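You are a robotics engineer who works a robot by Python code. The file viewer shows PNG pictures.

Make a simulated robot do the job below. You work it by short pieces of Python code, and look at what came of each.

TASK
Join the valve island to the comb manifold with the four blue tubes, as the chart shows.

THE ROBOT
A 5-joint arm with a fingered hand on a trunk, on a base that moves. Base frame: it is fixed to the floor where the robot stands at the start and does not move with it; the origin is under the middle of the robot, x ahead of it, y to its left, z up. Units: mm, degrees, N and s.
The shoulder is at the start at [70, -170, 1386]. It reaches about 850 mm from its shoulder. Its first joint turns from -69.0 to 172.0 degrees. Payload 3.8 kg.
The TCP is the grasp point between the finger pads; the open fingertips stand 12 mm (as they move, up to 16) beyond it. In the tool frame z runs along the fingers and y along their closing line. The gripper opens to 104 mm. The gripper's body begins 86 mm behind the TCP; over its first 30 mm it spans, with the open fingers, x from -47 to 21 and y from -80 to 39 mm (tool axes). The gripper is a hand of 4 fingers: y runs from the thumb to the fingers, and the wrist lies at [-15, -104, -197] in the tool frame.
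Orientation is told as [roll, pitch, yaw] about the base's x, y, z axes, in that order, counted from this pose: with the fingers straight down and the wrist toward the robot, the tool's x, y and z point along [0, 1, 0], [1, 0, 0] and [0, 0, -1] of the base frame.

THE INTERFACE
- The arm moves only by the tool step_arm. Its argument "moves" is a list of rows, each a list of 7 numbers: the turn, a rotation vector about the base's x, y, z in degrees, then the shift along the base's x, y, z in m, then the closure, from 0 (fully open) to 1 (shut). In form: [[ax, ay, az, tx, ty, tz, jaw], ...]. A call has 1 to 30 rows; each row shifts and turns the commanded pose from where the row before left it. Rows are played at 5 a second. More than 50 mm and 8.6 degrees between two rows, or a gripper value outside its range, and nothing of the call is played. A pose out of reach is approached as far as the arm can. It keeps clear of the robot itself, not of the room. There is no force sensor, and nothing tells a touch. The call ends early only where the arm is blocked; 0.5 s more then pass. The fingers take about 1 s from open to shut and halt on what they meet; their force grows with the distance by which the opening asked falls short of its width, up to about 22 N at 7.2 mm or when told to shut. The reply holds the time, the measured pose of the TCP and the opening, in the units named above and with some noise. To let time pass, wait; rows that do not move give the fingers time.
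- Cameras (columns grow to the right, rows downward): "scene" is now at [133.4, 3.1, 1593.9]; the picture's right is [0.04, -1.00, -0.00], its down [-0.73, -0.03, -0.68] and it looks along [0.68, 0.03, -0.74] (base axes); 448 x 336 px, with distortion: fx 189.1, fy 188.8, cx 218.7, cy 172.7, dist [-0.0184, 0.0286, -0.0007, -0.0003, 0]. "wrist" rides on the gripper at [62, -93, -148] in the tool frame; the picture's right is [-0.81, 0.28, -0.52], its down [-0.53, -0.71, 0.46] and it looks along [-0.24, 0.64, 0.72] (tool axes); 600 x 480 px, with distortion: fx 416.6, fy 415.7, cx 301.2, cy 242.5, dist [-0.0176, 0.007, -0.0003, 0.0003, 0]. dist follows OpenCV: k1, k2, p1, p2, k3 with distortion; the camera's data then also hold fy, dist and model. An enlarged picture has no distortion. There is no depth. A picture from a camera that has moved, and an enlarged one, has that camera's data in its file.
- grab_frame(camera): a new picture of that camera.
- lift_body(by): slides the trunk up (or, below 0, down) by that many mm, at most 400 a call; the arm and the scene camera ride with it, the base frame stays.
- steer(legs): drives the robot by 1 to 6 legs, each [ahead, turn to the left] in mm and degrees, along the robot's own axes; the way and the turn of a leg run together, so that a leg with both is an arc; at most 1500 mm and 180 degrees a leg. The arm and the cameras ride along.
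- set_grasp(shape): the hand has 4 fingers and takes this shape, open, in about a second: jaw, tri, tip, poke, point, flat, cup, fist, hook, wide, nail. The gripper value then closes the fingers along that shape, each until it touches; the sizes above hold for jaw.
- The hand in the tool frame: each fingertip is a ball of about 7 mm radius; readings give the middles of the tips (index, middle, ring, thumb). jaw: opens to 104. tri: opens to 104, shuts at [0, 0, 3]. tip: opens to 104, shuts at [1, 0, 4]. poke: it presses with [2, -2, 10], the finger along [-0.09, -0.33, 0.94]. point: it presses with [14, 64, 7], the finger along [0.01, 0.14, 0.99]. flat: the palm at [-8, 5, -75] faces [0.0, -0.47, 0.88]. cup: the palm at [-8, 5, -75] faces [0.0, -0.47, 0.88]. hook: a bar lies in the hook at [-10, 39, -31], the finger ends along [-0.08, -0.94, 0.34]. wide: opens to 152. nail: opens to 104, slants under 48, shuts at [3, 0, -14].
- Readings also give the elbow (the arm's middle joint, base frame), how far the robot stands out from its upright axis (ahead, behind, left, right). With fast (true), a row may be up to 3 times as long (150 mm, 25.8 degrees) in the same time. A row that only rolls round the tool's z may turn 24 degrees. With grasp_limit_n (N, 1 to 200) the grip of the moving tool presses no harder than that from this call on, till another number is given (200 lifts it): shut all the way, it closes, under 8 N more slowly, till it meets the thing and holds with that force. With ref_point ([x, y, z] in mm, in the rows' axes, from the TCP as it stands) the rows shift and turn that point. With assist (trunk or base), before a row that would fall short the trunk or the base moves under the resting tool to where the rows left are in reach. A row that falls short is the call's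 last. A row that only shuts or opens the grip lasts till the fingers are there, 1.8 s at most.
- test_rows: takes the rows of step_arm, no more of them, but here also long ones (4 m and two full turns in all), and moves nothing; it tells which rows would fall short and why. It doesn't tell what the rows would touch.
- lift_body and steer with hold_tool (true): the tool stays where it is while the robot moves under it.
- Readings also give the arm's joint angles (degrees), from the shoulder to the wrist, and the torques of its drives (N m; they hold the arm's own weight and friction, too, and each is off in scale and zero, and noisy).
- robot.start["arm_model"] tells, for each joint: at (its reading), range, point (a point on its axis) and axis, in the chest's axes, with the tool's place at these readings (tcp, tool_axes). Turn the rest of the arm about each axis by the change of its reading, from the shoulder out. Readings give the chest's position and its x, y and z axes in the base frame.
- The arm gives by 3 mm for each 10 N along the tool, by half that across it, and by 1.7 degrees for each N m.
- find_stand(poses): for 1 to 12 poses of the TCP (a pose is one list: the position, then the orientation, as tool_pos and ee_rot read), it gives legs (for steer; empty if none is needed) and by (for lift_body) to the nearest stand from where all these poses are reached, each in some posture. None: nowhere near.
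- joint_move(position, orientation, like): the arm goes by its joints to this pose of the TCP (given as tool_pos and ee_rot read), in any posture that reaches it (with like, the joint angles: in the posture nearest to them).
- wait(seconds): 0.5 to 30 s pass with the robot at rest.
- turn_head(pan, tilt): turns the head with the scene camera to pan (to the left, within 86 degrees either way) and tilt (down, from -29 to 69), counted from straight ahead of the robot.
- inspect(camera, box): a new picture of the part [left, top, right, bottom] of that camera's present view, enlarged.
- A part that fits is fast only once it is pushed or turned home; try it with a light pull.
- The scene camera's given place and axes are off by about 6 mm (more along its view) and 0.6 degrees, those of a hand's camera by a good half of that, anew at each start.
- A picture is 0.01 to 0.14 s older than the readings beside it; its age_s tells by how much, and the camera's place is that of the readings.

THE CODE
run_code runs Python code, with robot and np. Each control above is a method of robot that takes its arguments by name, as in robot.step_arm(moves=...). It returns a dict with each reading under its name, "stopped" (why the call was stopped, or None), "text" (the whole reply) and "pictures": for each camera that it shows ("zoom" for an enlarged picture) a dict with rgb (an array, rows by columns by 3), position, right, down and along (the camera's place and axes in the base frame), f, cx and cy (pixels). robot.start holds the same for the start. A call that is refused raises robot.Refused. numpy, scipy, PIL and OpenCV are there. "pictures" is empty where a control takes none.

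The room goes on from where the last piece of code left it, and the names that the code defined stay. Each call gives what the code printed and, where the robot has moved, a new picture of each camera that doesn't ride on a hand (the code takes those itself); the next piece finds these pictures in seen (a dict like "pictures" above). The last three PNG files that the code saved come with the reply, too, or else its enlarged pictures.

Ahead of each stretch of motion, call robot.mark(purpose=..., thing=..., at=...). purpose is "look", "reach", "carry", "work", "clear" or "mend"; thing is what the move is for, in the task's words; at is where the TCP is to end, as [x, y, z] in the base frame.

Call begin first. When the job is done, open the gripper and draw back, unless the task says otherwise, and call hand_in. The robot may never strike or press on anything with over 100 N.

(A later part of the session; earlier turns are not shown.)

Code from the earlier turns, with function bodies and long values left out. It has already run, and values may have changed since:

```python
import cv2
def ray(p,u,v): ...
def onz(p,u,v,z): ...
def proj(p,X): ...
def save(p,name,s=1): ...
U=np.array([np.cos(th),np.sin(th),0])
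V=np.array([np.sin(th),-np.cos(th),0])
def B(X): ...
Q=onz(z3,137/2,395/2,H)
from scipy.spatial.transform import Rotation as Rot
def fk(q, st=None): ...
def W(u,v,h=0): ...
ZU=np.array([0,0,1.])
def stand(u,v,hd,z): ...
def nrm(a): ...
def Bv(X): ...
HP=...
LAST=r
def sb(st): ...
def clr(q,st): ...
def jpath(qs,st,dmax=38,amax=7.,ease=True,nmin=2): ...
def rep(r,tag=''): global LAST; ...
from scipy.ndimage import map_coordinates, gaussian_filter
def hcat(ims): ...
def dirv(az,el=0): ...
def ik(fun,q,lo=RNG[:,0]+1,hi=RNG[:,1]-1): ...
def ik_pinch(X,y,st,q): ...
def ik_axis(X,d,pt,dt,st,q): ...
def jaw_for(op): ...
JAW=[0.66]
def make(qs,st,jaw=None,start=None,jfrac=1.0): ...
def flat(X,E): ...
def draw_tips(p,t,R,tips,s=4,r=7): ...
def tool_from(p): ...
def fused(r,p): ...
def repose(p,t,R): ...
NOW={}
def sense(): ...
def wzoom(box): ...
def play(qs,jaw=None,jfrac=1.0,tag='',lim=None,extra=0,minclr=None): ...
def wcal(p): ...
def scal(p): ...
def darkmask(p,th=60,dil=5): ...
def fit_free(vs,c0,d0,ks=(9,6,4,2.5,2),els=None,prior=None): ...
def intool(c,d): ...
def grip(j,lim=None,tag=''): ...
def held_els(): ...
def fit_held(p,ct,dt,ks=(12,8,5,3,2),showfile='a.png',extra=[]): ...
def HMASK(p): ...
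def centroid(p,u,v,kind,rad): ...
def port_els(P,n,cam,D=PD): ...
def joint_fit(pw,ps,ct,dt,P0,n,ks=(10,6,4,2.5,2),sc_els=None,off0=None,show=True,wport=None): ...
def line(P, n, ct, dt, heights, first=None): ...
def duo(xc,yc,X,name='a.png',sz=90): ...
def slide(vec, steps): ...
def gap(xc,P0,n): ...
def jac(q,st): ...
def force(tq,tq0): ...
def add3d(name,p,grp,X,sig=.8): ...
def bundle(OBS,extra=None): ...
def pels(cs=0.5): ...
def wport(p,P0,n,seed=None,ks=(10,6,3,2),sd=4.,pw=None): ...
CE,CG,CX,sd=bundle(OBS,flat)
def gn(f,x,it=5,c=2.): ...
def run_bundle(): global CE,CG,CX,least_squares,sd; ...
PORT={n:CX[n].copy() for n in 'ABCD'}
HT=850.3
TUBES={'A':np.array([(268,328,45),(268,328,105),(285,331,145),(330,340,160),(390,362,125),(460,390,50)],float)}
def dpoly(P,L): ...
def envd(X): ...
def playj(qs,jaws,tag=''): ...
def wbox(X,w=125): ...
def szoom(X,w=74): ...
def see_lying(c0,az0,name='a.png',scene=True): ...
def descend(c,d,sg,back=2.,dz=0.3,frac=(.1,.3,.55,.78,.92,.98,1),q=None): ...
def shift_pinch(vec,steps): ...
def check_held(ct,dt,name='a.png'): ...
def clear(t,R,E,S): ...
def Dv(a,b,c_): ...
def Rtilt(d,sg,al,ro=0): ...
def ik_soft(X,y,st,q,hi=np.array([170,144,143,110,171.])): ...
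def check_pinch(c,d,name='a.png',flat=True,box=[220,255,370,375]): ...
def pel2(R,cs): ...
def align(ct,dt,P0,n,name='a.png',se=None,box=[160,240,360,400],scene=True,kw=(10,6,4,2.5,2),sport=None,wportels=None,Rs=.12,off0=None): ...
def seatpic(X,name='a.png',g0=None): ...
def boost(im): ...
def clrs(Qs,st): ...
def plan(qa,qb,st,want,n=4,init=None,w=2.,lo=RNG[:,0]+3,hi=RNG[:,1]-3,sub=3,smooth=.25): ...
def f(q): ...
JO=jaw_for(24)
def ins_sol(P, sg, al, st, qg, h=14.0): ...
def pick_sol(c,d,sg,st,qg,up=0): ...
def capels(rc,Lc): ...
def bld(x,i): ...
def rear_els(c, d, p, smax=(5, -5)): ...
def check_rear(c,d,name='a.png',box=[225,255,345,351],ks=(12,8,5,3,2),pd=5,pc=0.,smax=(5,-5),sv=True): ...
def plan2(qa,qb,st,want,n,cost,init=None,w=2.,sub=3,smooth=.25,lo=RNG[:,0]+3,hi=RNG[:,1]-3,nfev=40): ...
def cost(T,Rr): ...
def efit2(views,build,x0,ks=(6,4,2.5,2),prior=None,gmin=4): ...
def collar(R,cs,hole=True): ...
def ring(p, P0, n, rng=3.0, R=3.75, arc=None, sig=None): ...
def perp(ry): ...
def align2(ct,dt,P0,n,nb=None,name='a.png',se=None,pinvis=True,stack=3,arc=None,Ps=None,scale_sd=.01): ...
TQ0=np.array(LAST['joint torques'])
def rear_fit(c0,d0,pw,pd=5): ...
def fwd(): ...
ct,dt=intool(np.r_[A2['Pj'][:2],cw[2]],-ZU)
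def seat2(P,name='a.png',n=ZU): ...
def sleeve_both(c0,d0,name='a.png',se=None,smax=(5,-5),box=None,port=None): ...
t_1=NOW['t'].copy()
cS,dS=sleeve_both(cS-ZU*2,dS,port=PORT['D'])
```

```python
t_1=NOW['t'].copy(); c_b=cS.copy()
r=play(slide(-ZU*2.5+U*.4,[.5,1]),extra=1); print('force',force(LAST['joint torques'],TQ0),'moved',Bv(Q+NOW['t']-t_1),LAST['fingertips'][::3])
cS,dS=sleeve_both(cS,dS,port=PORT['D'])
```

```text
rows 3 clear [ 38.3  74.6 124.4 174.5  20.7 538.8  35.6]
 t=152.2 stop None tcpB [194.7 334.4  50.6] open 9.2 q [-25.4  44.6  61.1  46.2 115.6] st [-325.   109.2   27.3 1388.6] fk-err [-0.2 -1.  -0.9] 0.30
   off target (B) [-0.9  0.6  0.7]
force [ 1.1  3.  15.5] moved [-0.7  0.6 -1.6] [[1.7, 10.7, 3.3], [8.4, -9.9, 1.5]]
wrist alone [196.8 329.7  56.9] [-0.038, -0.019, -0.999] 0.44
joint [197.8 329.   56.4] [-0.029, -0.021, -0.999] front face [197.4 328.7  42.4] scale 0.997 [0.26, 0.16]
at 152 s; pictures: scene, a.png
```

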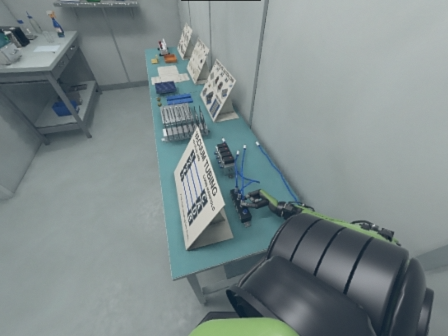

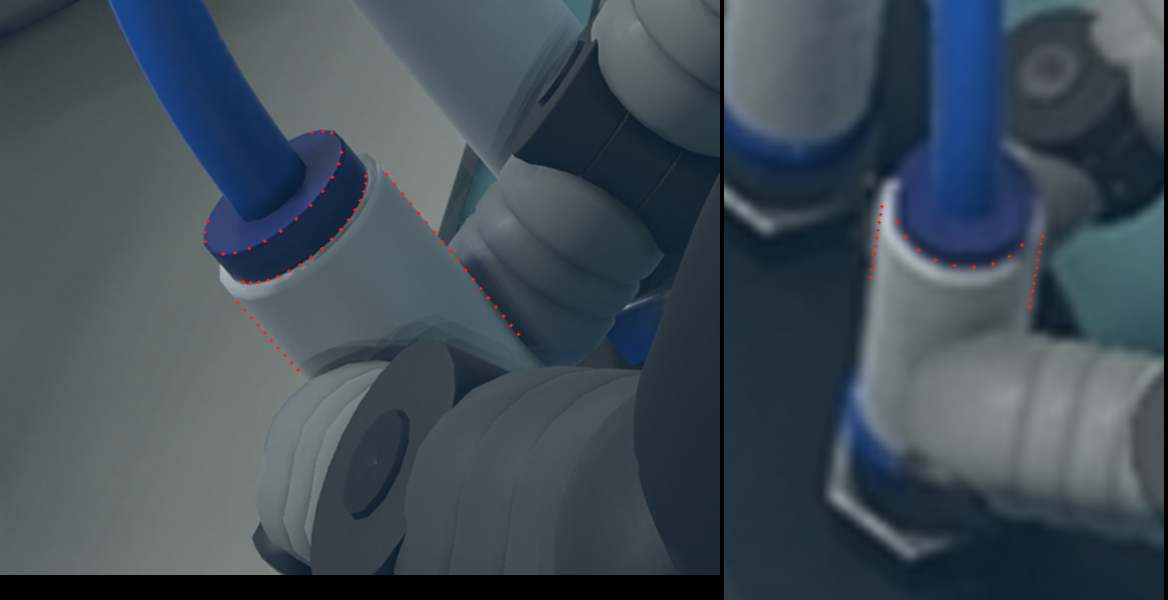

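```python
robot.mark(purpose='work',thing='light pull on the blue tube in comb port C',at=[float(x) for x in NOW['t']+ZU*10])
t_1=NOW['t'].copy()
r=play(slide(ZU*13.5+U*2.8-V*4,[.25,.55,.8,1]),extra=1); print('force',force(LAST['joint torques'],TQ0),'moved',Bv(Q+NOW['t']-t_1),LAST['fingertips'][::3])
cS,dS=sleeve_both(cS,dS,port=PORT['D'])
```

```text
rows 5 clear [ 42.1  67.6 125.6 171.1  23.4 535.1  30.8]
 t=153.4 stop None tcpB [196.  332.6  55. ] open 8.8 q [-26.9  46.1  63.7  44.6 116.5] st [-322.7  111.    27.3 1389.3] fk-err [ 0.7 -2.4  1.4] 0.11
   off target (B) [-2.2  2.9 -8.2]
force [-0.2 -1.1 -8.7] moved [ 0.9 -1.1  5.1] [[1.7, 10.7, 3.3], [4.4, -11.4, 2.9]]
wrist alone [200.1 326.1  55.8] [-0.014, 0.004, -1.0] 0.59
joint [197.9 328.   57.2] [-0.019, 0.011, -1.0] front face [197.6 328.2  43.2] scale 0.983 [0.35, 0.27]
at 153 s; pictures: scene, a.png
```

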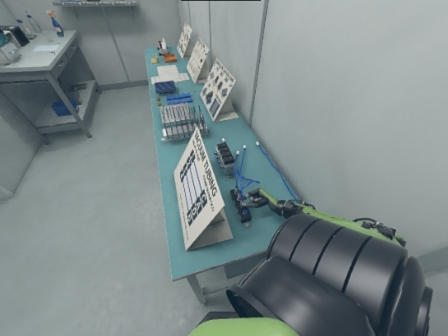

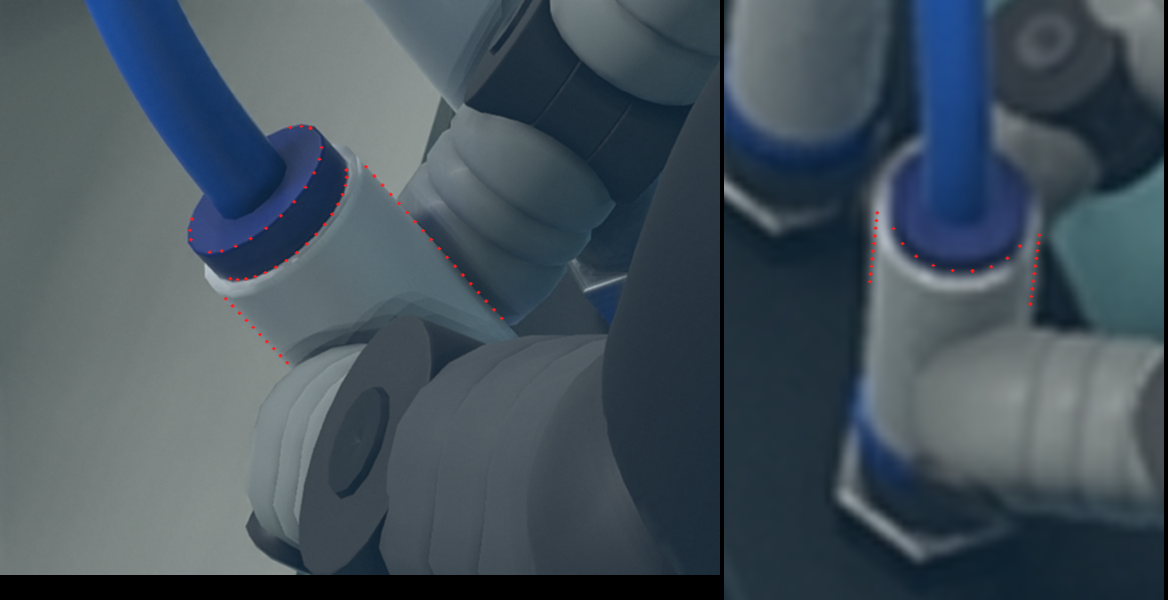

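```python
st=NOW['st']; print(sb(st))
def pick_roll(c,d,sg,ro,st,qg,up=0,back=3.,side=0.):
    y0=np.cross(-ZU,sg*d); y=y0*np.cos(np.radians(ro))+ZU*np.sin(np.radians(ro))
    q,e=ik_pinch(c-back*d+ZU*(2+up)+y0*side,y,st,qg); t,R,_=fk(q,st); return q,e,np.degrees(np.arcsin(R[:,2]@d)),clr(q,st)
u0,v0,hd0,z0=sb(st)
for ro in (6,10,14):
 for hd in (22,24.5,27.3,30):
  for z in (1350,1390,1430,1470):
    s_=stand(u0,v0,hd,z); q,e,al,c_=pick_roll(CX['t4n'],-U,-1,ro,s_,np.array([5,42,55,-100,85.]),side=-4)
    if e>.3: print(ro,hd,z,'pick fails',round(e,1),q.round()); continue
    qi,ei,az,ci=ins_sol(PORT['D'],-1,al,s_,np.array([-36,61,80,32,121.]))
    print(ro,hd,z,'pick',q.round(),'al %.0f'%al,c_.round()[:2],'| ins',qi.round(),'e %.1f az %.0f'%(ei,az),ci.round())
```

```text
[-322.7  111.    27.3 1389.3]
6 22 1350 pick [   7.   43.   57. -110.   75.] al 41 [28.  6.] | ins [-44.  76.  91.  28. 117.] e 0.0 az -100 [ 95. -11. 137. 192.  53. 556.  29.]
6 22 1390 pick [   6.   41.   54. -102.   81.] al 35 [30.  6.] | ins [-40.  61.  90.  21. 116.] e 0.0 az -85 [ 90.   3. 140. 206.  52. 568.  42.]
6 22 1430 pick [  4.  39.  52. -92.  87.] al 28 [33.  7.] | ins [-34.  47.  82.  23. 113.] e 0.0 az -75 [ 84.  39. 140. 214.  50. 576.  53.]
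6 22 1470 pick [ -1.  38.  53. -81.  97.] al 18 [36.  7.] | ins [-24.  35.  65.  38. 112.] e 0.0 az -68 [ 74.  94. 139. 220.  43. 584.  63.]
6 24.5 1350 pick [   9.   44.   51. -109.   73.] al 45 [25.  6.] | ins [-47.  81.  88.  34. 113.] e 0.0 az -111 [ 98.   0. 130. 180.  54. 543.  23.]
6 24.5 1390 pick [   8.   42.   47. -101.   78.] al 40 [28.  6.] | ins [-43.  66.  88.  25. 114.] e 0.0 az -93 [ 94.   2. 139. 201.  54. 562.  34.]
6 24.5 1430 pick [  7.  40.  43. -92.  84.] al 33 [31.  6.] | ins [-37.  52.  83.  24. 113.] e 0.0 az -81 [ 88.  29. 140. 209.  52. 571.  46.]
6 24.5 1470 pick [  4.  38.  42. -81.  92.] al 25 [35.  7.] | ins [-29.  40.  69.  33. 111.] e 0.0 az -72 [ 81.  75. 140. 216.  48. 579.  56.]
6 27.3 1350 pick [  10.   45.   43. -108.   71.] al 50 [23.  5.] | ins [-51.  85.  84.  41. 107.] e 0.0 az -122 [102.  18. 121. 169.  55. 530.  16.]
6 27.3 1390 pick [ 10.  43.  38. -99.  76.] al 44 [26.  6.] | ins [-46.  70.  85.  30. 111.] e 0.0 az -103 [ 97.   8. 136. 190.  54. 553.  27.]
6 27.3 1430 pick [ 10.  40.  34. -90.  82.] al 38 [29.  6.] | ins [-40.  56.  81.  26. 112.] e 0.0 az -87 [ 92.  25. 140. 205.  53. 566.  39.]
6 27.3 1470 pick [  8.  38.  31. -79.  89.] al 30 [33.  7.] | ins [-32.  43.  70.  32. 110.] e 0.0 az -77 [ 85.  64. 140. 212.  50. 574.  50.]
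6 30 1350 pick [  11.   46.   35. -106.   69.] al 53 [21.  5.] | ins [-54.  89.  80.  47. 100.] e 0.0 az -134 [105.  39. 113. 163.  55. 522.   1.]
6 30 1390 pick [ 12.  43.  30. -97.  74.] al 47 [24.  6.] | ins [-49.  74.  82.  36. 108.] e 0.0 az -111 [100.  19. 129. 180.  55. 542.  23.]
6 30 1430 pick [ 13.  41.  25. -86.  80.] al 40 [28.  6.] | ins [-43.  59.  79.  30. 110.] e 0.0 az -94 [ 94.  27. 138. 200.  54. 562.  33.]
6 30 1470 pick [ 12.  39.  21. -76.  87.] al 32 [32.  6.] | ins [-35.  46.  69.  34. 110.] e 0.0 az -82 [ 87.  60. 140. 208.  51. 570.  45.]
10 22 1350 pick [   3.   44.   64. -110.   82.] al 36 [27.  9.] | ins [-42.  71.  89.  31. 119.] e 0.0 az -97 [ 90.  -9. 138. 197.  51. 560.  32.]
10 22 1390 pick [   0.   42.   63. -102.   89.] al 29 [30.  9.] | ins [-37.  56.  86.  27. 117.] e 0.0 az -83 [ 84.  12. 140. 207.  50. 570.  45.]
10 22 1430 pick [ -5.  40.  64. -91.  99.] al 18 [33. 10.] | ins [-29.  42.  73.  36. 116.] e 0.0 az -73 [ 75.  61. 138. 215.  44. 579.  58.]
10 22 1470 pick fails 8.4 [-10.  39.  64. -78. 109.]
10 24.5 1350 pick [   5.   44.   57. -110.   79.] al 41 [25.  8.] | ins [-46.  77.  87.  36. 115.] e 0.0 az -107 [ 95.  -1. 134. 183.  53. 547.  24.]
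10 24.5 1390 pick [   3.   42.   55. -102.   85.] al 35 [28.  9.] | ins [-41.  62.  85.  29. 116.] e 0.0 az -91 [ 89.   7. 139. 202.  52. 564.  37.]
10 24.5 1430 pick [  0.  40.  54. -93.  93.] al 27 [31. 10.] | ins [-34.  48.  77.  31. 114.] e 0.0 az -79 [ 82.  41. 140. 210.  49. 573.  50.]
10 24.5 1470 pick fails 1.3 [-11.  39.  62. -78. 110.]
10 27.3 1350 pick [   6.   45.   49. -109.   76.] al 46 [22.  8.] | ins [-50.  82.  83.  42. 110.] e 0.0 az -119 [ 99.  15. 125. 171.  54. 533.  20.]
10 27.3 1390 pick [   6.   43.   46. -101.   82.] al 40 [25.  8.] | ins [-45.  68.  83.  32. 113.] e 0.0 az -100 [ 94.   9. 137. 193.  53. 557.  29.]
10 27.3 1430 pick [  4.  40.  44. -92.  89.] al 33 [29.  9.] | ins [-38.  53.  78.  31. 113.] e 0.0 az -86 [ 88.  32. 140. 205.  51. 567.  42.]
10 27.3 1470 pick [ -1.  38.  45. -82.  98.] al 23 [32. 10.] | ins [-29.  40.  63.  41. 112.] e 0.0 az -76 [ 79.  80. 139. 213.  47. 576.  54.]
10 30 1350 pick [   8.   46.   41. -108.   74.] al 50 [20.  7.] | ins [-53.  86.  80.  47. 103.] e 0.0 az -130 [103.  34. 116. 163.  54. 524.   7.]
10 30 1390 pick [  8.  43.  37. -99.  80.] al 44 [23.  8.] | ins [-48.  71.  81.  37. 110.] e 0.0 az -109 [ 98.  18. 132. 182.  54. 545.  24.]
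10 30 1430 pick [  7.  41.  34. -90.  86.] al 37 [27.  9.] | ins [-41.  57.  77.  33. 111.] e 0.0 az -93 [ 91.  30. 139. 201.  53. 563.  35.]
10 30 1470 pick [  4.  39.  33. -80.  94.] al 28 [30. 10.] | ins [-33.  44.  65.  39. 111.] e 0.0 az -81 [ 84.  69. 140. 209.  49. 571.  48.]
14 22 1350 pick [  -3.   45.   72. -110.   90.] al 29 [27. 13.] | ins [-40.  66.  86.  35. 121.] e 0.0 az -93 [ 84.  -4. 138. 200.  49. 562.  37.]
14 22 1390 pick [ -9.  43.  74. -99. 101.] al 18 [30. 13.] | ins [-33.  50.  78.  38. 120.] e 0.0 az -80 [ 74.  33. 138. 209.  44. 573.  52.]
14 22 1430 pick fails 8.7 [-14.  42.  74. -87. 111.]
14 22 1470 pick fails 21.2 [-10.  39.  65. -79. 109.]
14 24.5 1350 pick [  -0.   45.   64. -111.   86.] al 36 [24. 12.] | ins [-44.  73.  85.  38. 118.] e 0.0 az -103 [ 90.  -1. 136. 188.  51. 552.  28.]
14 24.5 1390 pick [  -3.   43.   64. -102.   94.] al 28 [28. 13.] | ins [-38.  57.  81.  35. 118.] e 0.0 az -88 [ 83.  17. 139. 204.  49. 566.  42.]
14 24.5 1430 pick fails 1.1 [-15.  42.  72. -88. 112.]
14 24.5 1470 pick fails 14.0 [-11.  39.  63. -80. 111.]
14 27.3 1350 pick [   2.   45.   55. -111.   82.] al 42 [21. 11.] | ins [-48.  79.  82.  43. 113.] e 0.0 az -114 [ 96.  11. 129. 175.  52. 538.  21.]
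14 27.3 1390 pick [   0.   43.   54. -103.   89.] al 35 [25. 12.] | ins [-43.  64.  81.  36. 115.] e 0.0 az -97 [ 90.  13. 138. 197.  51. 560.  32.]
14 27.3 1430 pick [ -4.  41.  55. -93.  98.] al 25 [28. 13.] | ins [-35.  49.  72.  39. 115.] e 0.0 az -84 [ 81.  46. 139. 207.  48. 570.  46.]
14 27.3 1470 pick fails 5.9 [-12.  40.  60. -80. 112.]
14 30 1350 pick [   4.   46.   47. -109.   79.] al 47 [19. 10.] | ins [-52.  83.  79.  48. 107.] e 0.0 az -125 [100.  29. 120. 165.  52. 526.  13.]
14 30 1390 pick [   3.   43.   45. -101.   86.] al 40 [22. 11.] | ins [-46.  69.  79.  39. 112.] e 0.0 az -106 [ 94.  19. 135. 185.  52. 549.  25.]
14 30 1430 pick [  1.  41.  44. -93.  93.] al 32 [26. 12.] | ins [-39.  54.  73.  38. 113.] e 0.0 az -90 [ 87.  38. 139. 202.  50. 564.  38.]
14 30 1470 pick [ -7.  39.  50. -82. 107.] al 19 [30. 13.] | ins [-27.  40.  54.  51. 115.] e 0.0 az -78 [ 75.  78. 138. 211.  44. 574.  53.]
at 153 s; pictures: none, as the robot has not moved
```

```python
hz=fwd(); robot.mark(purpose='clear',thing='blue tube in comb port C',at=[float(x) for x in NOW['t']-hz*40+ZU*12])
q=NOW['q']; st=NOW['st']; tf,Rf,_=fk(q,st); qs=[]
for vec in [-ZU*2.5,-ZU*4,-ZU*4,-ZU*3-hz*5,-hz*16+ZU*1,-hz*30+ZU*6,-hz*40+ZU*12]:
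    q,e=ik_axis(tf+Rf@ct+vec,Rf@dt,ct,dt,st,q); qs.append(q)
r=playj(qs,[1,jaw_for(10),JO,JO,JO,JO,JO])
seat2(PORT['C']); save(hcat([NOW['w']['rgb'],cv2.resize(szoom(W(400,450,60),130)['rgb'],None,fx=1.5,fy=1.5,interpolation=cv2.INTER_CUBIC)]),'b.png')
```

```text
rows 7 clear [ 40.7  30.2 124.9 174.2  22.1 538.4  34.7]
 t=155.9 stop None tcpB [189.4 373.7  69.8] open 24.3 q [-27.7  49.7  57.1  53.5 119.1] st [-323.4  110.1   27.3 1389.5] fk-err [-1.2 -0.7 -0.1] 0.10
   off target (B) [0.7 1.  1.8]
at 156 s; pictures: scene, a.png, b.png
```

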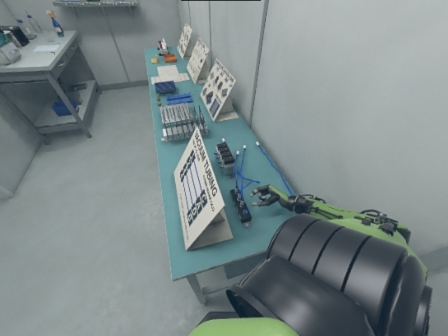

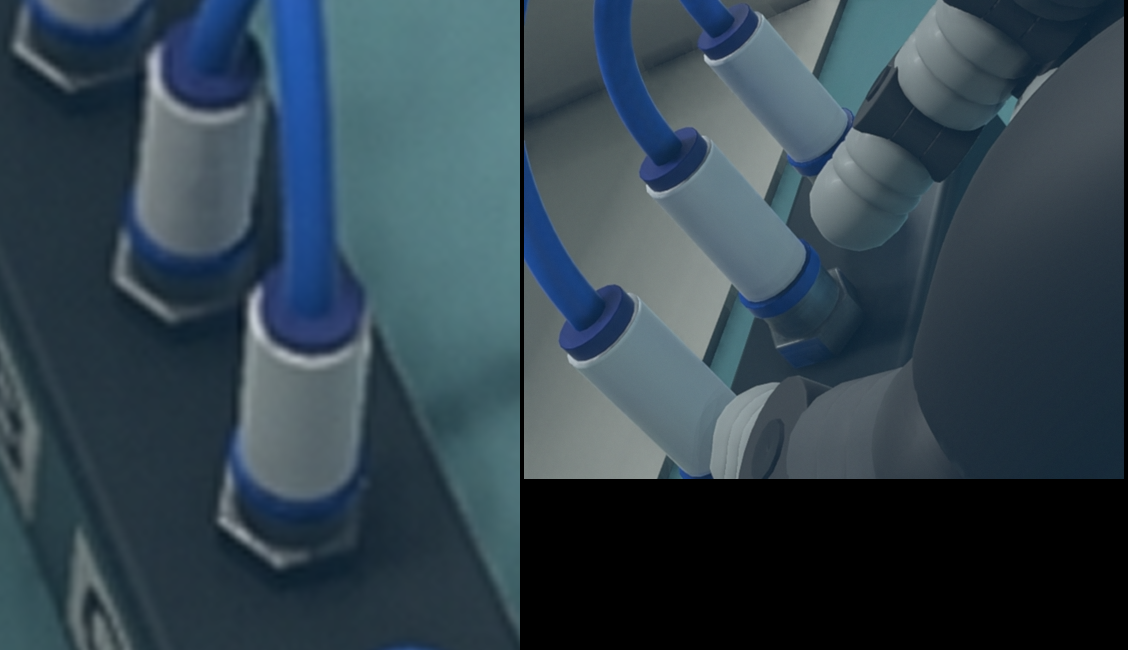

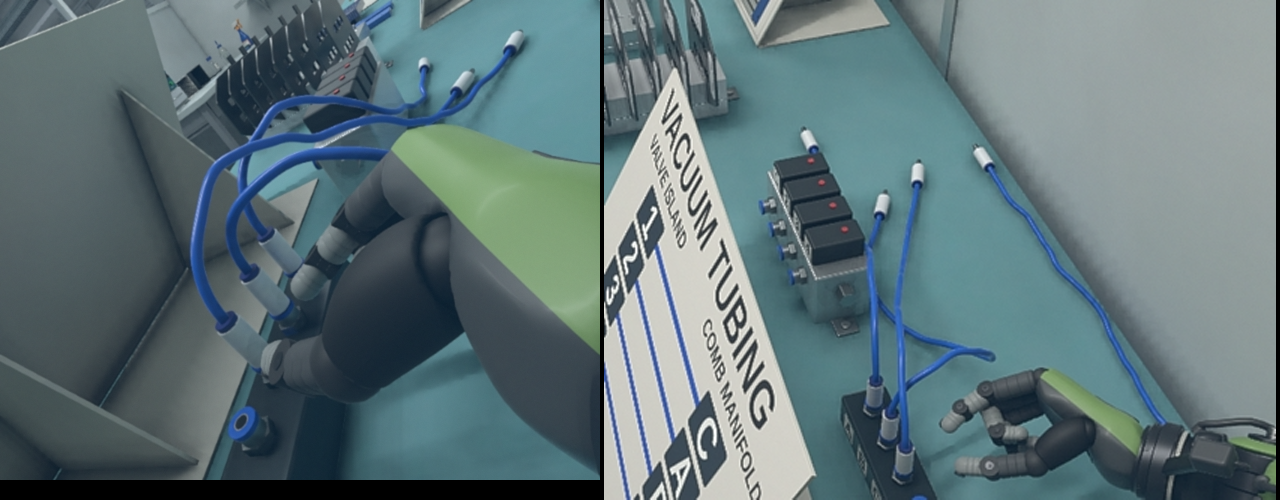

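```python
ps=scal(szoom(NOW['t']+NOW['R']@np.array([0,10,-45]))); s=3.5
img=cv2.resize(ps['rgb'],None,fx=s,fy=s,interpolation=cv2.INTER_CUBIC)
for yy,col in ((20,(0,255,255)),(30,(255,255,0)),(40,(255,0,0)),(50,(255,0,255))):
    for zz in range(10,-121,-10):
        a=proj(ps,NOW['t']+NOW['R']@np.array([4,yy,zz])); cv2.circle(img,tuple(((a+.5)*s).astype(int)),4 if zz%50==0 else 2,col,-1)
save(img[200:900,300:1300],'a.png'); print(LAST['fingertips'], NOW['R'].T@nrm(ps['position']-NOW['t']))
p4=scal(szoom(CX['t4n'])); save(p4,'b.png',2)
```

```text
[[-0.1, 20.0, 3.9], [-8.3, -4.4, -47.3], [-24.9, -7.0, -56.7], [0.0, -20.2, 3.0]] [ 0.9 -0.5 -0. ]
at 156 s; pictures: a.png, b.png
```

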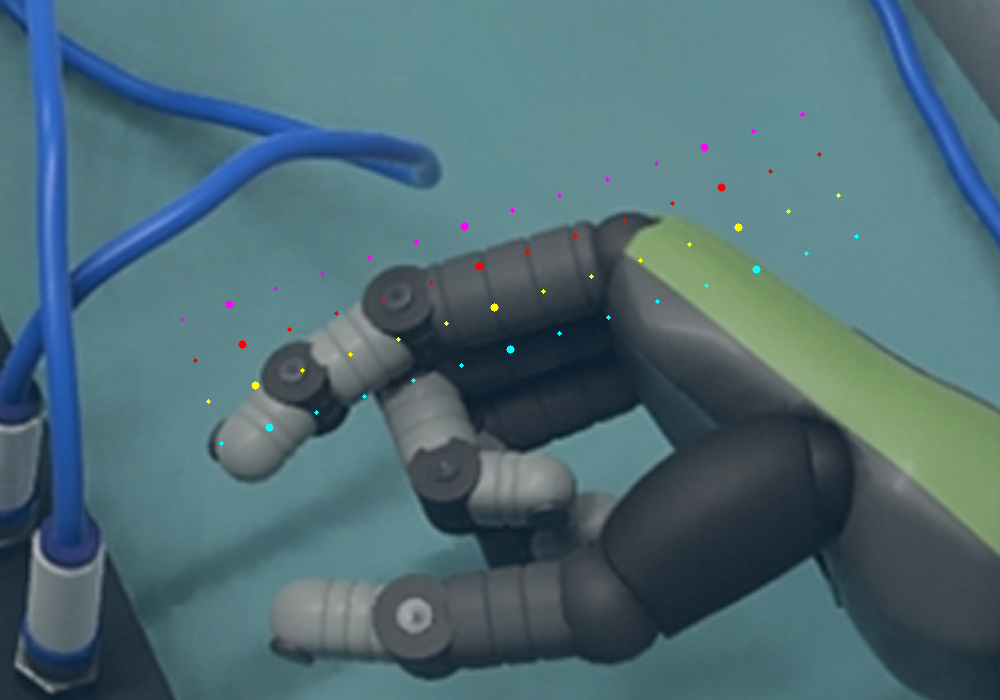

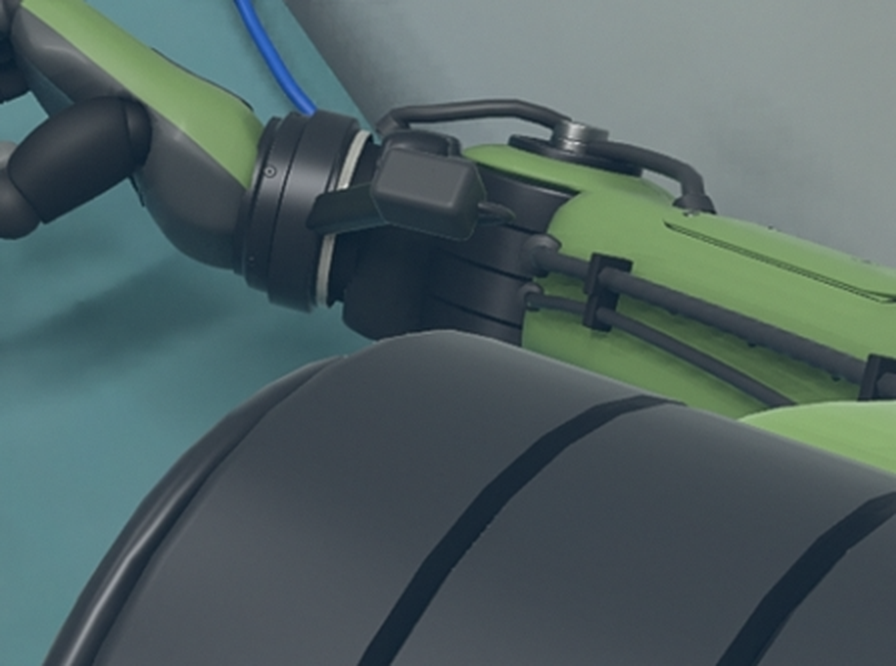

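```python
HP0=HP.copy(); HP=np.vstack([HP0,[[5,35,-33,9],[2,26,-8,8],[6,31,-78,10]]])
TUBES['C']=np.array([(196,328,45),(196,328,105),(212,335,143),(260,352,150),(340,388,105),(450,440,35),(540,475,-5)],float)
qn=NOW['q']; st=NOW['st']
for dz in (0,20,40,60): print(clr(qn,st+[0,0,0,dz]).round())
st2=st+[0,0,0,60]
qg,e,al,c_=pick_roll(CX['t4n'],-U,-1,11,st2,np.array([2,40,45,-88,93.]),side=-3.5); print(qg,e,al,c_)
qh,e,al,c_=pick_roll(CX['t4n'],-U,-1,11,st2,qg,side=-16,up=38); print(qh,e,al,c_)
qi,ei,az,ci=ins_sol(PORT['D'],-1,al,st2,np.array([-36,61,80,32,121.])); print(qi,az,ci)
def cost(T,Rr): return np.r_[np.diff(T,axis=0).ravel()*.1,np.diff(T,2,axis=0).ravel()*.1]
K=plan2(qn,qh,st2,[65,28,45,40,40,40,35],5,cost); qs=jpath(K,st2,dmax=44,amax=8.2)
for q in qs: t,R,_=fk(q,st2); print(q.round(),B(t).round(),clr(q,st2).round())
```

```text
[ 59.  29. 150. 177.  49. 542.  45.]
[ 79.  29. 157. 178.  63. 542.  43.]
[ 99.  29. 165. 181.  79. 542.  34.]
[119.  29. 173. 186.  96. 542.  30.]
[  0.3  39.6  46.5 -87.4  95.2] 1.999999961189132e-06 26.688171802372317 [ 15.4   5.4 162.7 184.4 113.5 540.8  57.1]
[  2.7  40.9  49.4 -98.8  88.2] 1.9999999765437878e-06 34.97129374153765 [ 52.4  17.3 156.7 168.5 119.6 524.4  40.2]
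[-37.1  50.1  77.7  26.6 110.7] -82.19428754725038 [ 89.4  40.7 118.1 203.5  43.9 565.6   4.8]
[-29.  51.  59.  50. 119.] [189. 379. 123.] [115.  28. 175. 185.  93. 542.  32.]
[-32.  52.  62.  43. 118.] [190. 389. 111.] [107.  28. 179. 183.  88. 542.  39.]
[-34.  54.  65.  34. 117.] [191. 400.  97.] [ 98.  32. 184. 181.  86. 542.  46.]
[-36.  55.  69.  26. 115.] [195. 409.  85.] [ 91.  33. 188. 180.  86. 541.  48.]
[-36.  56.  72.  17. 114.] [200. 414.  76.] [ 84.  30. 190. 176.  86. 536.  46.]
[-37.  57.  76.   8. 113.] [205. 420.  69.] [ 78.  29. 193. 173.  87. 533.  45.]
[-37.  57.  79.  -0. 111.] [207. 427.  63.] [ 73.  28. 190. 173.  92. 532.  45.]
[-38.  57.  82.  -9. 110.] [208. 436.  59.] [ 69.  27. 180. 176.  99. 533.  48.]
[-37.  57.  84. -18. 108.] [207. 446.  56.] [ 66.  27. 171. 181. 103. 537.  54.]
[-37.  57.  87. -27. 106.] [205. 451.  55.] [ 67.  29. 160. 184. 102. 540.  57.]
[-36.  56.  90. -35. 105.] [202. 455.  56.] [ 68.  31. 150. 189. 103. 544.  62.]
[-35.  55.  92. -44. 103.] [196. 467.  57.] [ 69.  34. 146. 200. 107. 552.  73.]
[-34.  54.  92. -53. 102.] [186. 487.  56.] [ 69.  38. 150. 218. 118. 567.  73.]
[-31.  52.  92. -61. 100.] [176. 501.  56.] [ 69.  44. 153. 232. 126. 579.  63.]
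[-29.  51.  92. -70.  98.] [165. 508.  58.] [ 71.  53. 141. 240. 127. 587.  53.]
[-25.  49.  92. -79.  96.] [156. 509.  62.] [ 76.  64. 127. 234. 123. 579.  42.]
[-22.  47.  90. -88.  95.] [142. 519.  66.] [ 79.  72. 121. 220. 117. 568.  34.]
[-17.  45.  84. -96.  93.] [122. 534.  68.] [ 81.  61. 124. 204. 109. 556.  34.]
[-11.  43.  76. -99.  91.] [121. 541.  61.] [ 74.  52. 134. 180. 105. 536.  30.]
[ -6.  42.  67. -99.  90.] [119. 550.  52.] [ 64.  41. 146. 167. 105. 524.  25.]
[ -1.  41.  58. -99.  89.] [110. 560.  45.] [ 57.  29. 154. 163. 111. 521.  30.]
[  2.  41.  52. -99.  88.] [102. 566.  41.] [ 53.  21. 156. 166. 117. 523.  37.]
[  3.  41.  49. -99.  88.] [ 97. 569.  40.] [ 52.  17. 157. 169. 120. 524.  40.]
at 156 s; pictures: none, as the robot has not moved
```

```python
robot.mark(purpose='reach',thing='blue tube (fourth), coupling for comb port D',at=[float(x) for x in CX['t4n']])
r=robot.lift_body(by=50); rep(r); sense(); st2=NOW['st']
qg,e,al,c_=pick_roll(CX['t4n'],-U,-1,12,st2,qg,side=-3.5); print(qg,e,al,c_)
qi,ei,az,ci=ins_sol(PORT['D'],-1,al,st2,np.array([-36,61,80,32,121.])); print(qi,az,ci)
qh,e,_,c_=pick_roll(CX['t4n'],-U,-1,12,st2,qg,side=-15,up=34)
K=plan2(NOW['q'],qh,st2,[65,28,45,40,40,40,35],5,cost); qs=jpath(K,st2,dmax=44,amax=8.2)
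r=play(qs,jaw_for(23),.6,minclr=np.array([35,12,30,30,30,30,15]))
c,az=see_lying(CX['t4n'],180,scene=False); save(NOW['w'],'b.png',1.5)
```

```text
t=157.1 stop None tcpB [189.7 372.7 118.6] open 24.3 q [-27.8  49.8  57.3  53.5 119.2] st [-322.8  110.5   27.3 1438.4] fk-err [-0.8 -1.3  0.8] 0.11
[ -0.5  40.2  49.1 -90.6  94.9] 1.9999999050336152e-06 27.749460005577543 [ 15.7   6.  164.2 182.  108.9 538.5  55.1]
[-35.   48.6  72.7  35.8 113.9] -82.58449542648525 [ 83.   46.8 118.3 203.2  42.8 565.8   5.4]
rows 23 clear [ 48.8  16.8 116.6 161.1  77.4 520.8  25.9]
Traceback (most recent call last):
  File "code139", line 7, in <module>
    r=play(qs,jaw_for(23),.6,minclr=np.array([35,12,30,30,30,30,15]))
  File "code35", line 28, in play
    r=robot.step_arm(moves=rows[i:i+30],**({'grasp_limit_n':lim} if lim else {})); JAW[0]=rows[min(i+29,len(rows)-1)][6]
Refused: row 17 steps farther than a row can; nothing moved
at 157 s; pictures: scene
```

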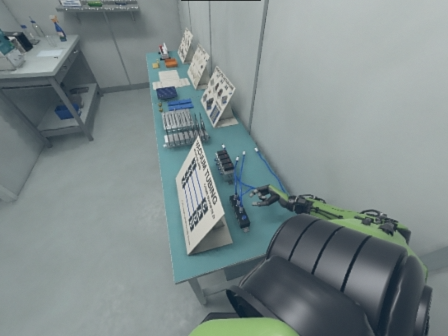

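```python
qs=jpath(K,st2,dmax=42,amax=7.6)
r=play(qs,jaw_for(23),.6,minclr=np.array([35,12,30,30,30,30,15]))
c,az=see_lying(CX['t4n'],180,scene=False); save(NOW['w'],'b.png',1.5)
```

```text
rows 23 clear [ 48.8  16.8 116.6 161.1  77.4 520.8  25.9]
Traceback (most recent call last):
  File "code140", line 2, in <module>
    r=play(qs,jaw_for(23),.6,minclr=np.array([35,12,30,30,30,30,15]))
  File "code35", line 28, in play
    r=robot.step_arm(moves=rows[i:i+30],**({'grasp_limit_n':lim} if lim else {})); JAW[0]=rows[min(i+29,len(rows)-1)][6]
Refused: row 17 steps farther than a row can; nothing moved
at 157 s; pictures: scene
```

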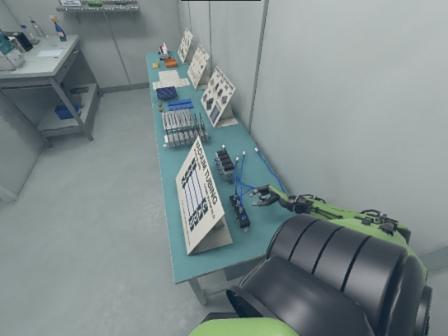

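```python
from scipy.interpolate import PchipInterpolator
def jpath(qs,st,dmax=38,amax=7.,ease=True,nmin=2,jmax=9.):
    qs=np.array(qs,float); d=np.r_[0,np.cumsum(np.linalg.norm(np.diff(qs,axis=0),axis=1)+1e-6)]
    sp=PchipInterpolator(d,qs) if len(qs)>2 else (lambda s:qs[0]+np.outer(np.atleast_1d(s)/d[-1],qs[1]-qs[0]))
    ss=np.linspace(0,d[-1],160); Qs=sp(ss); F=[fk(q,st) for q in Qs]
    seg=[max(np.linalg.norm(b[0]-a[0])/dmax,np.degrees(Rot.from_matrix(b[1]@a[1].T).magnitude())/amax,np.abs(Qs[k+1]-Qs[k]).max()/jmax,1e-6) for k,(a,b) in enumerate(zip(F[:-1],F[1:]))]
    c=np.r_[0,np.cumsum(seg)]; L=c[-1]; n=max(nmin,int(np.ceil(L+(1.8 if ease else 0)))); w=np.ones(n)
    if ease and n>3: w[0]=.4;w[-1]=.3;w[-2]=.7
    if ease and n>5: w[1]=.8
    return sp(np.interp(np.cumsum(w)/w.sum()*L,c,ss))
qs=jpath(K,st2,dmax=44,amax=8.2,jmax=10)
r=play(qs,jaw_for(23),.6,minclr=np.array([35,12,30,30,30,30,15]))
c,az=see_lying(CX['t4n'],180,scene=False); save(NOW['w'],'b.png',1.5)
```

```text
rows 22 clear [ 48.8  16.8 116.6 161.3  77.4 520.7  25.7]
 t=161.7 stop None tcpB [ 97.8 569.1  35.9] open 23.8 q [   1.5   41.4   51.9 -100.8   88.5] st [-322.9  110.2   27.3 1438.3] fk-err [-0.7 -1.5  1.3] 0.14
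   off target (B) [-0.2 -0.4 -0.1]
wrist [ 92.  587.7  -3. ] 179.3 0.07 40
at 162 s; pictures: scene, a.png, b.png
```

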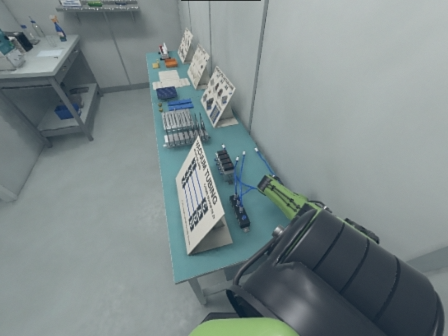

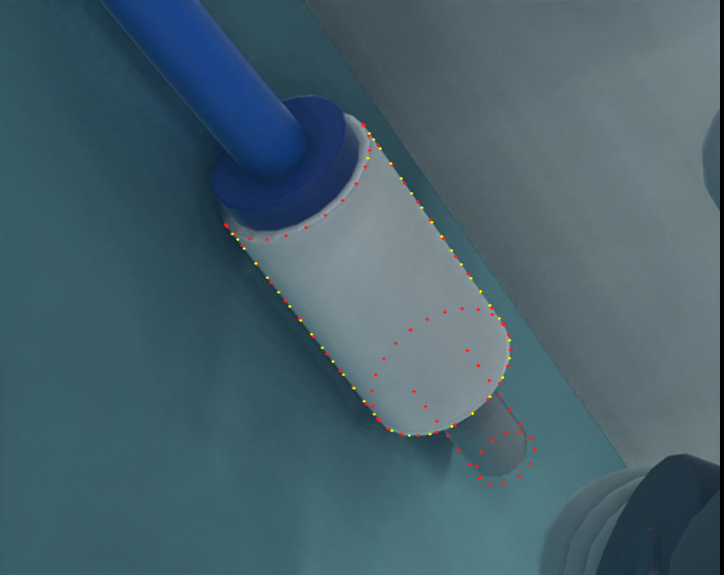

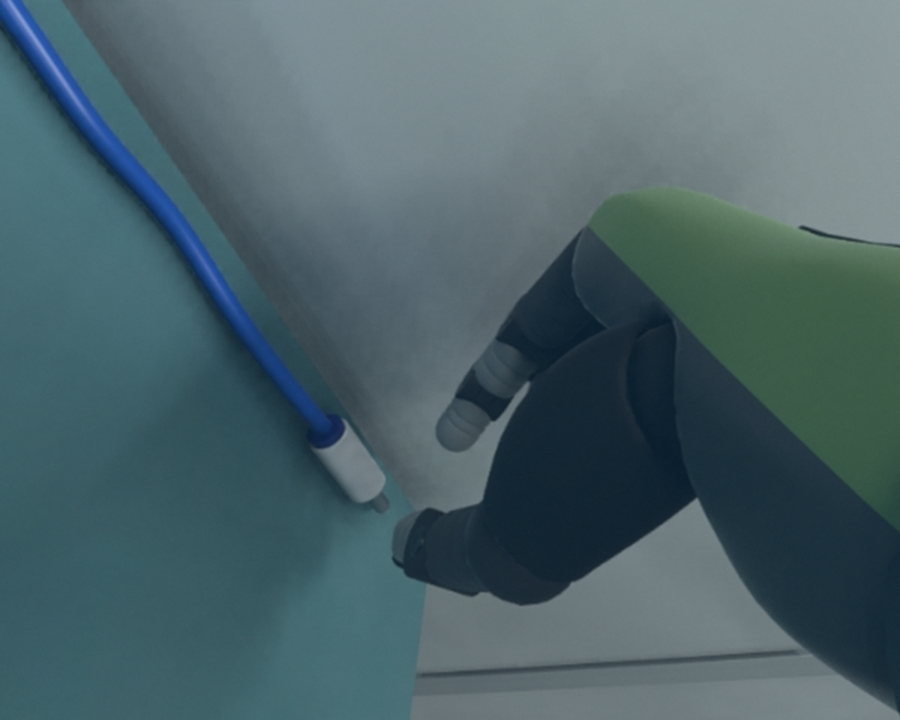

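```python
w=wcal(NOW['w'])
for uv in [(66,3),(200,190),(300,337),(410,500)]: print(B(onz(w,uv[0]/1.5,uv[1]/1.5,HT)))
z=wzoom([300,410,400,480]); save(z,'a.png'); zz=wcal(z); print(z['rgb'].shape)
col=zz['rgb'][:,290:310].mean((1,2)); g=np.gradient(gaussian_filter(col,1.)); 
idx=[i for i in range(2,len(g)-2) if abs(g[i])>.8 and abs(g[i])>=abs(g[i-1]) and abs(g[i])>=abs(g[i+1])]
for i in idx:
    o,dd=ray(zz,300,i); print(i,round(g[i],1),'floor',B(o+dd*(0-o[2])/dd[2]),'z at wall 625',(o+dd*(625-B(o)[1])/(dd@V))[2].round())
```

```text
[233.6 614.3  -9.7]
[182.9 615.8  -9.7]
[126.6 615.   -9.7]
[ 33.2 612.8  -9.7]
(479, 600, 3)
231 -2.6 floor [-3015.6  1778.3  -860. ] z at wall 625 840.0
236 -11.0 floor [-3015.7  1772.   -860. ] z at wall 625 840.0
240 2.8 floor [-3015.7  1767.   -860. ] z at wall 625 839.0
247 3.8 floor [-3015.7  1758.2  -860. ] z at wall 625 838.0
253 1.6 floor [-3015.8  1750.7  -860. ] z at wall 625 838.0
258 2.7 floor [-3015.8  1744.5  -860. ] z at wall 625 837.0
262 -1.7 floor [-3015.8  1739.6  -860. ] z at wall 625 837.0
333 3.4 floor [-3016.2  1653.2  -860. ] z at wall 625 828.0
at 162 s; pictures: a.png
```

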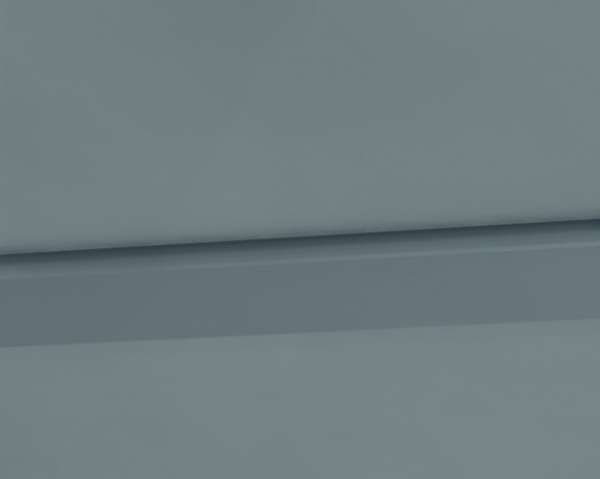

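```python
p0=scal(robot.start['pictures']['scene']); print(B(p0['position']),B(zz['position']))
img=cv2.resize(p0['rgb'][110:300,280:448],None,fx=5,fy=5,interpolation=cv2.INTER_CUBIC)
for i,colr in ((236,(255,0,0)),(258,(255,255,0)),(333,(0,255,255))):
    o,dd=ray(zz,300,i)
    for vw in (615,625,635,645):
        X=o+dd*(vw-B(o)[1])/(dd@V)
        if i!=236: continue
        print(vw,B(X))
        for z_ in np.arange(100,1400,40):
            a=proj(p0,[X[0],X[1],z_]); cv2.circle(img,(int((a[0]-280+.5)*5),int((a[1]-110+.5)*5)),2,{615:(255,0,0),625:(255,255,0),635:(0,255,0),645:(0,255,255)}[vw],-1)
save(img,'a.png')
```

```text
[-275.8    5.4  732. ] [231.1 461.   99.7]
615 [-150.3  615.   -13. ]
625 [-175.1  625.   -20.3]
635 [-199.8  635.   -27.7]
645 [-224.6  645.   -35. ]
at 162 s; pictures: a.png
```

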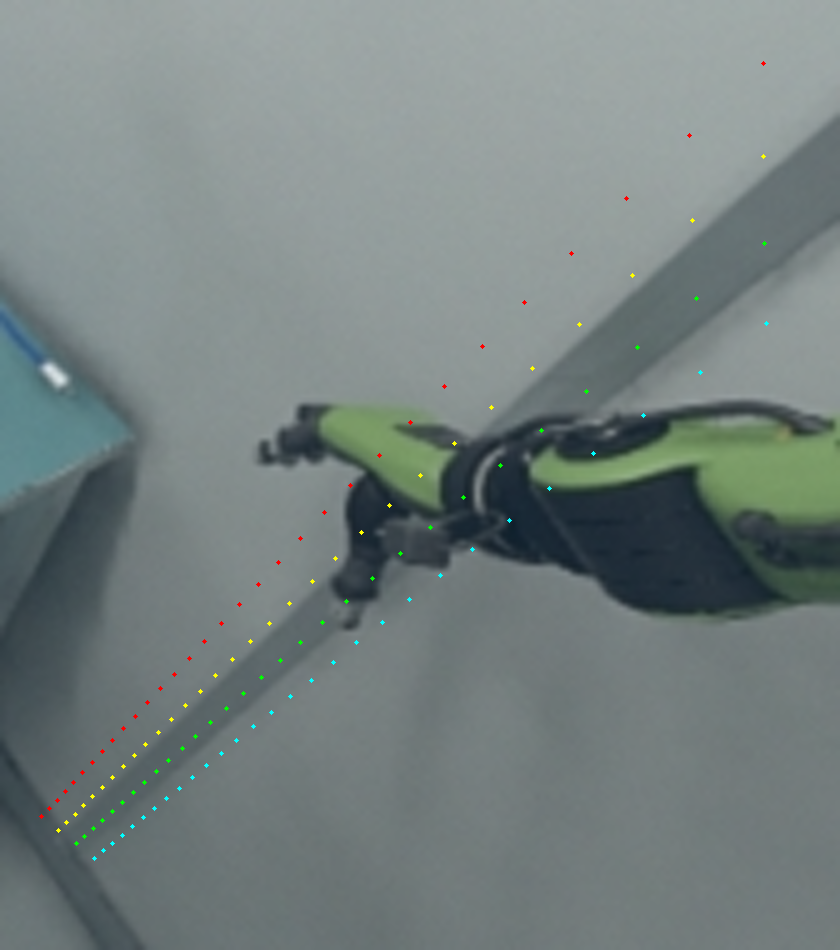

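```python
WALL=627.5
d=dirv(az); st=NOW['st']; off=fk(NOW['q'],st)[0]-NOW['t']; ft=np.array(LAST['fingertips']); print(ft[[0,3]]); TH=np.array([0,-20.2,3.]); IX=np.array([0,19.6,3.9])
y0=np.cross(-ZU,-d); q=NOW['q']; qs=[]
for side,ro,hth in [(-13,12,26),(-8,12,20),(-4,12,12),(-3.3,12,5),(-3.6,11,1.2),(-5.5,7.5,.5),(-8,4,0),(-9,3,-.1)]:
    y=y0*np.cos(np.radians(ro))+ZU*np.sin(np.radians(ro)); X=c-3*d+y0*side; X[2]=860+hth+20.2*np.sin(np.radians(ro))-.45
    q,e=ik_pinch(X+off,y,st,q); qs.append(q); t,R,_=fk(q,st); t=t-off
    print(q.round(),'e %.1f al %.0f'%(e,np.degrees(np.arcsin(R[:,2]@d))),'thumb',B(t+R@TH),'index',B(t+R@IX),'gap %.1f'%(np.linalg.norm(np.cross(t+R@IX-c,d))-14),clr(q,st)[:2])
print(ins_sol(PORT['D'],-1,38,st,np.array([-36,61,80,32,121.])))
```

```text
[[  0.2  18.5   4.4]
 [  0.  -20.2   3. ]]
[  2.  41.  49. -99.  89.] e 0.0 al 35 thumb [ 95.4 554.8  26.1] index [ 94.4 593.9  33.7] gap 23.2 [45.4 14.9]
[  2.  41.  48. -97.  90.] e 0.0 al 34 thumb [ 95.3 559.8  20.1] index [ 94.3 598.9  27.7] gap 18.6 [39.6 10. ]
[  2.  41.  47. -94.  91.] e 0.0 al 32 thumb [ 95.3 563.8  12.1] index [ 94.3 602.9  19.6] gap 13.3 [31.8  6.1]
[  2.  41.  47. -93.  92.] e 0.0 al 31 thumb [ 95.2 564.5   5.1] index [ 94.3 603.6  12.6] gap 8.3 [25.   5.6]
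[  3.  40.  44. -91.  91.] e 0.0 al 31 thumb [ 95.2 564.2   1.3] index [ 94.3 603.4   8.2] gap 5.2 [20.3  5.2]
[  8.  40.  36. -89.  85.] e 0.0 al 35 thumb [ 95.3 562.1   0.6] index [ 94.3 601.6   5.1] gap 2.1 [16.4  4.8]
[ 13.  40.  28. -86.  80.] e 0.0 al 38 thumb [ 95.4 559.5   0.1] index [ 94.3 599.3   2.2] gap -1.3 [12.7  5.3]
[ 15.  40.  26. -85.  79.] e 0.0 al 39 thumb [ 95.4 558.5   0. ] index [ 94.3 598.3   1.4] gap -2.5 [11.7  5.8]
(array([-39.6,  54.2,  81.1,  24.6, 110.7]), 5.970295635648908e-06, np.float64(-85.59155781424984), array([ 92. ,  31.6, 116.5, 201.6,  44.2, 563.4,   2.9]))
at 162 s; pictures: none, as the robot has not moved
```

```python
q=NOW['q']; qs=[]
for side,ro,hth in [(-14,12,28),(-10,12,20),(-6.5,12,11),(-5.3,12,4.5),(-5.6,10.5,1.4),(-7.2,7.5,.6),(-9,4.5,.1),(-10,3.3,-.1)]:
    y=y0*np.cos(np.radians(ro))+ZU*np.sin(np.radians(ro)); X=c-3*d+y0*side; X[2]=860+hth+20.2*np.sin(np.radians(ro))-.45
    q,e=ik_pinch(X+off,y,st,q); qs.append(q)
r=play(qs); print(LAST['fingertips'],[B(NOW['t']+NOW['R']@np.array(f)) for f in LAST['fingertips'][::3]],LAST['joint torques'])
a,b=check_rear(c-V*2.5,d,pd=30,smax=(8,2),box=[225,245,355,349])
```

```text
rows 8 clear [ 12.    6.5 129.4 169.1 114.5 522.8  41.6]
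 t=163.9 stop None tcpB [ 97.2 577.5   2.5] open 22.9 q [ 13.8  40.1  27.3 -86.2  79.2] st [-324.5  108.9   27.3 1440.5] fk-err [-2.1 -0.3  3.4] 0.09
   off target (B) [-0.4 -0.1  0.3]
[[0.2, 18.5, 4.4], [-8.3, -4.4, -47.3], [-24.9, -7.0, -56.7], [0.0, -20.2, 3.0]] [array([ 93.5, 596.1,   1.6]), array([ 94.6, 557.4,   0.5])] [5.24, 13.32, 0.76, 2.02, 0.19, -0.47, 0.17]
sleeve in tool [0.8 7.4 9.1] [-0.776, 0.007, 0.63] e 0.17 n 59 delta 4.65 along 3.1 world [ 91.2 585.3  -3.1] [-1.0, -0.001, -0.01] tips [[0.2, 18.5, 4.4], [0.0, -20.2, 3.0]] mid [ 0.1 -0.8  3.7]
at 165 s; pictures: scene, a.png
```

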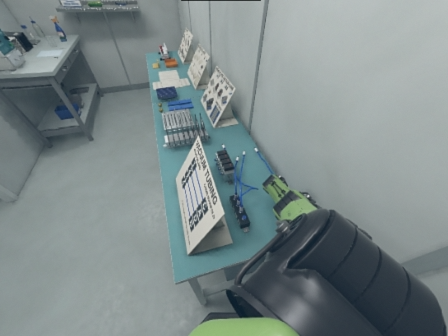

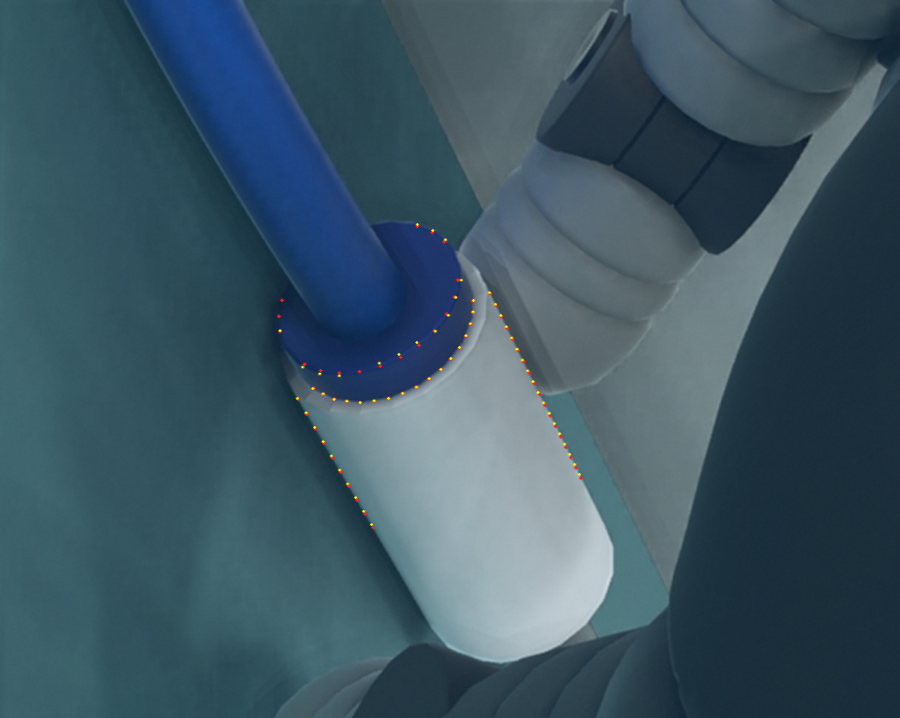

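```python
qs=shift_pinch(-ZU*1.2,[1]); rows=make(qs,NOW['st'],None,fk(NOW['q'],NOW['st'])[:2])+[[0,0,0,0,0,0,1.]]
r=robot.step_arm(moves=rows,grasp_limit_n=10); JAW[0]=1.; rep(r); sense()
print(LAST['fingertips'],[B(NOW['t']+NOW['R']@np.array(f)) for f in LAST['fingertips'][::3]],LAST['joint torques'])
ct,dt=check_rear(c-V*11.5,d,pd=30)
```

```text
t=166.8 stop None tcpB [ 97.1 577.4   2.1] open 7.7 q [ 13.8  40.1  27.1 -86.   79.2] st [-324.4  108.7   27.3 1440.5] fk-err [-2.3 -0.8  3.3] 0.18
[[0.9, 10.5, 4.5], [-7.9, -3.0, -53.9], [-24.9, -7.5, -63.5], [0.3, -11.7, 3.2]] [array([ 93.8, 588.3,   0.2]), array([ 94.3, 566. ,   0.3])] [5.71, 13.54, 0.87, 1.72, 0.2, -0.31, 0.14]
sleeve in tool [3.5 2.9 7.7] [-0.635, 0.215, 0.742] e 0.22 n 45 delta 5.09 along 1.7 world [ 93.9 580.9  -4.4] [-0.961, 0.217, -0.173] tips [[0.9, 10.5, 4.5], [0.3, -11.7, 3.2]] mid [ 0.6 -0.6  3.9]
at 167 s; pictures: scene, a.png
```

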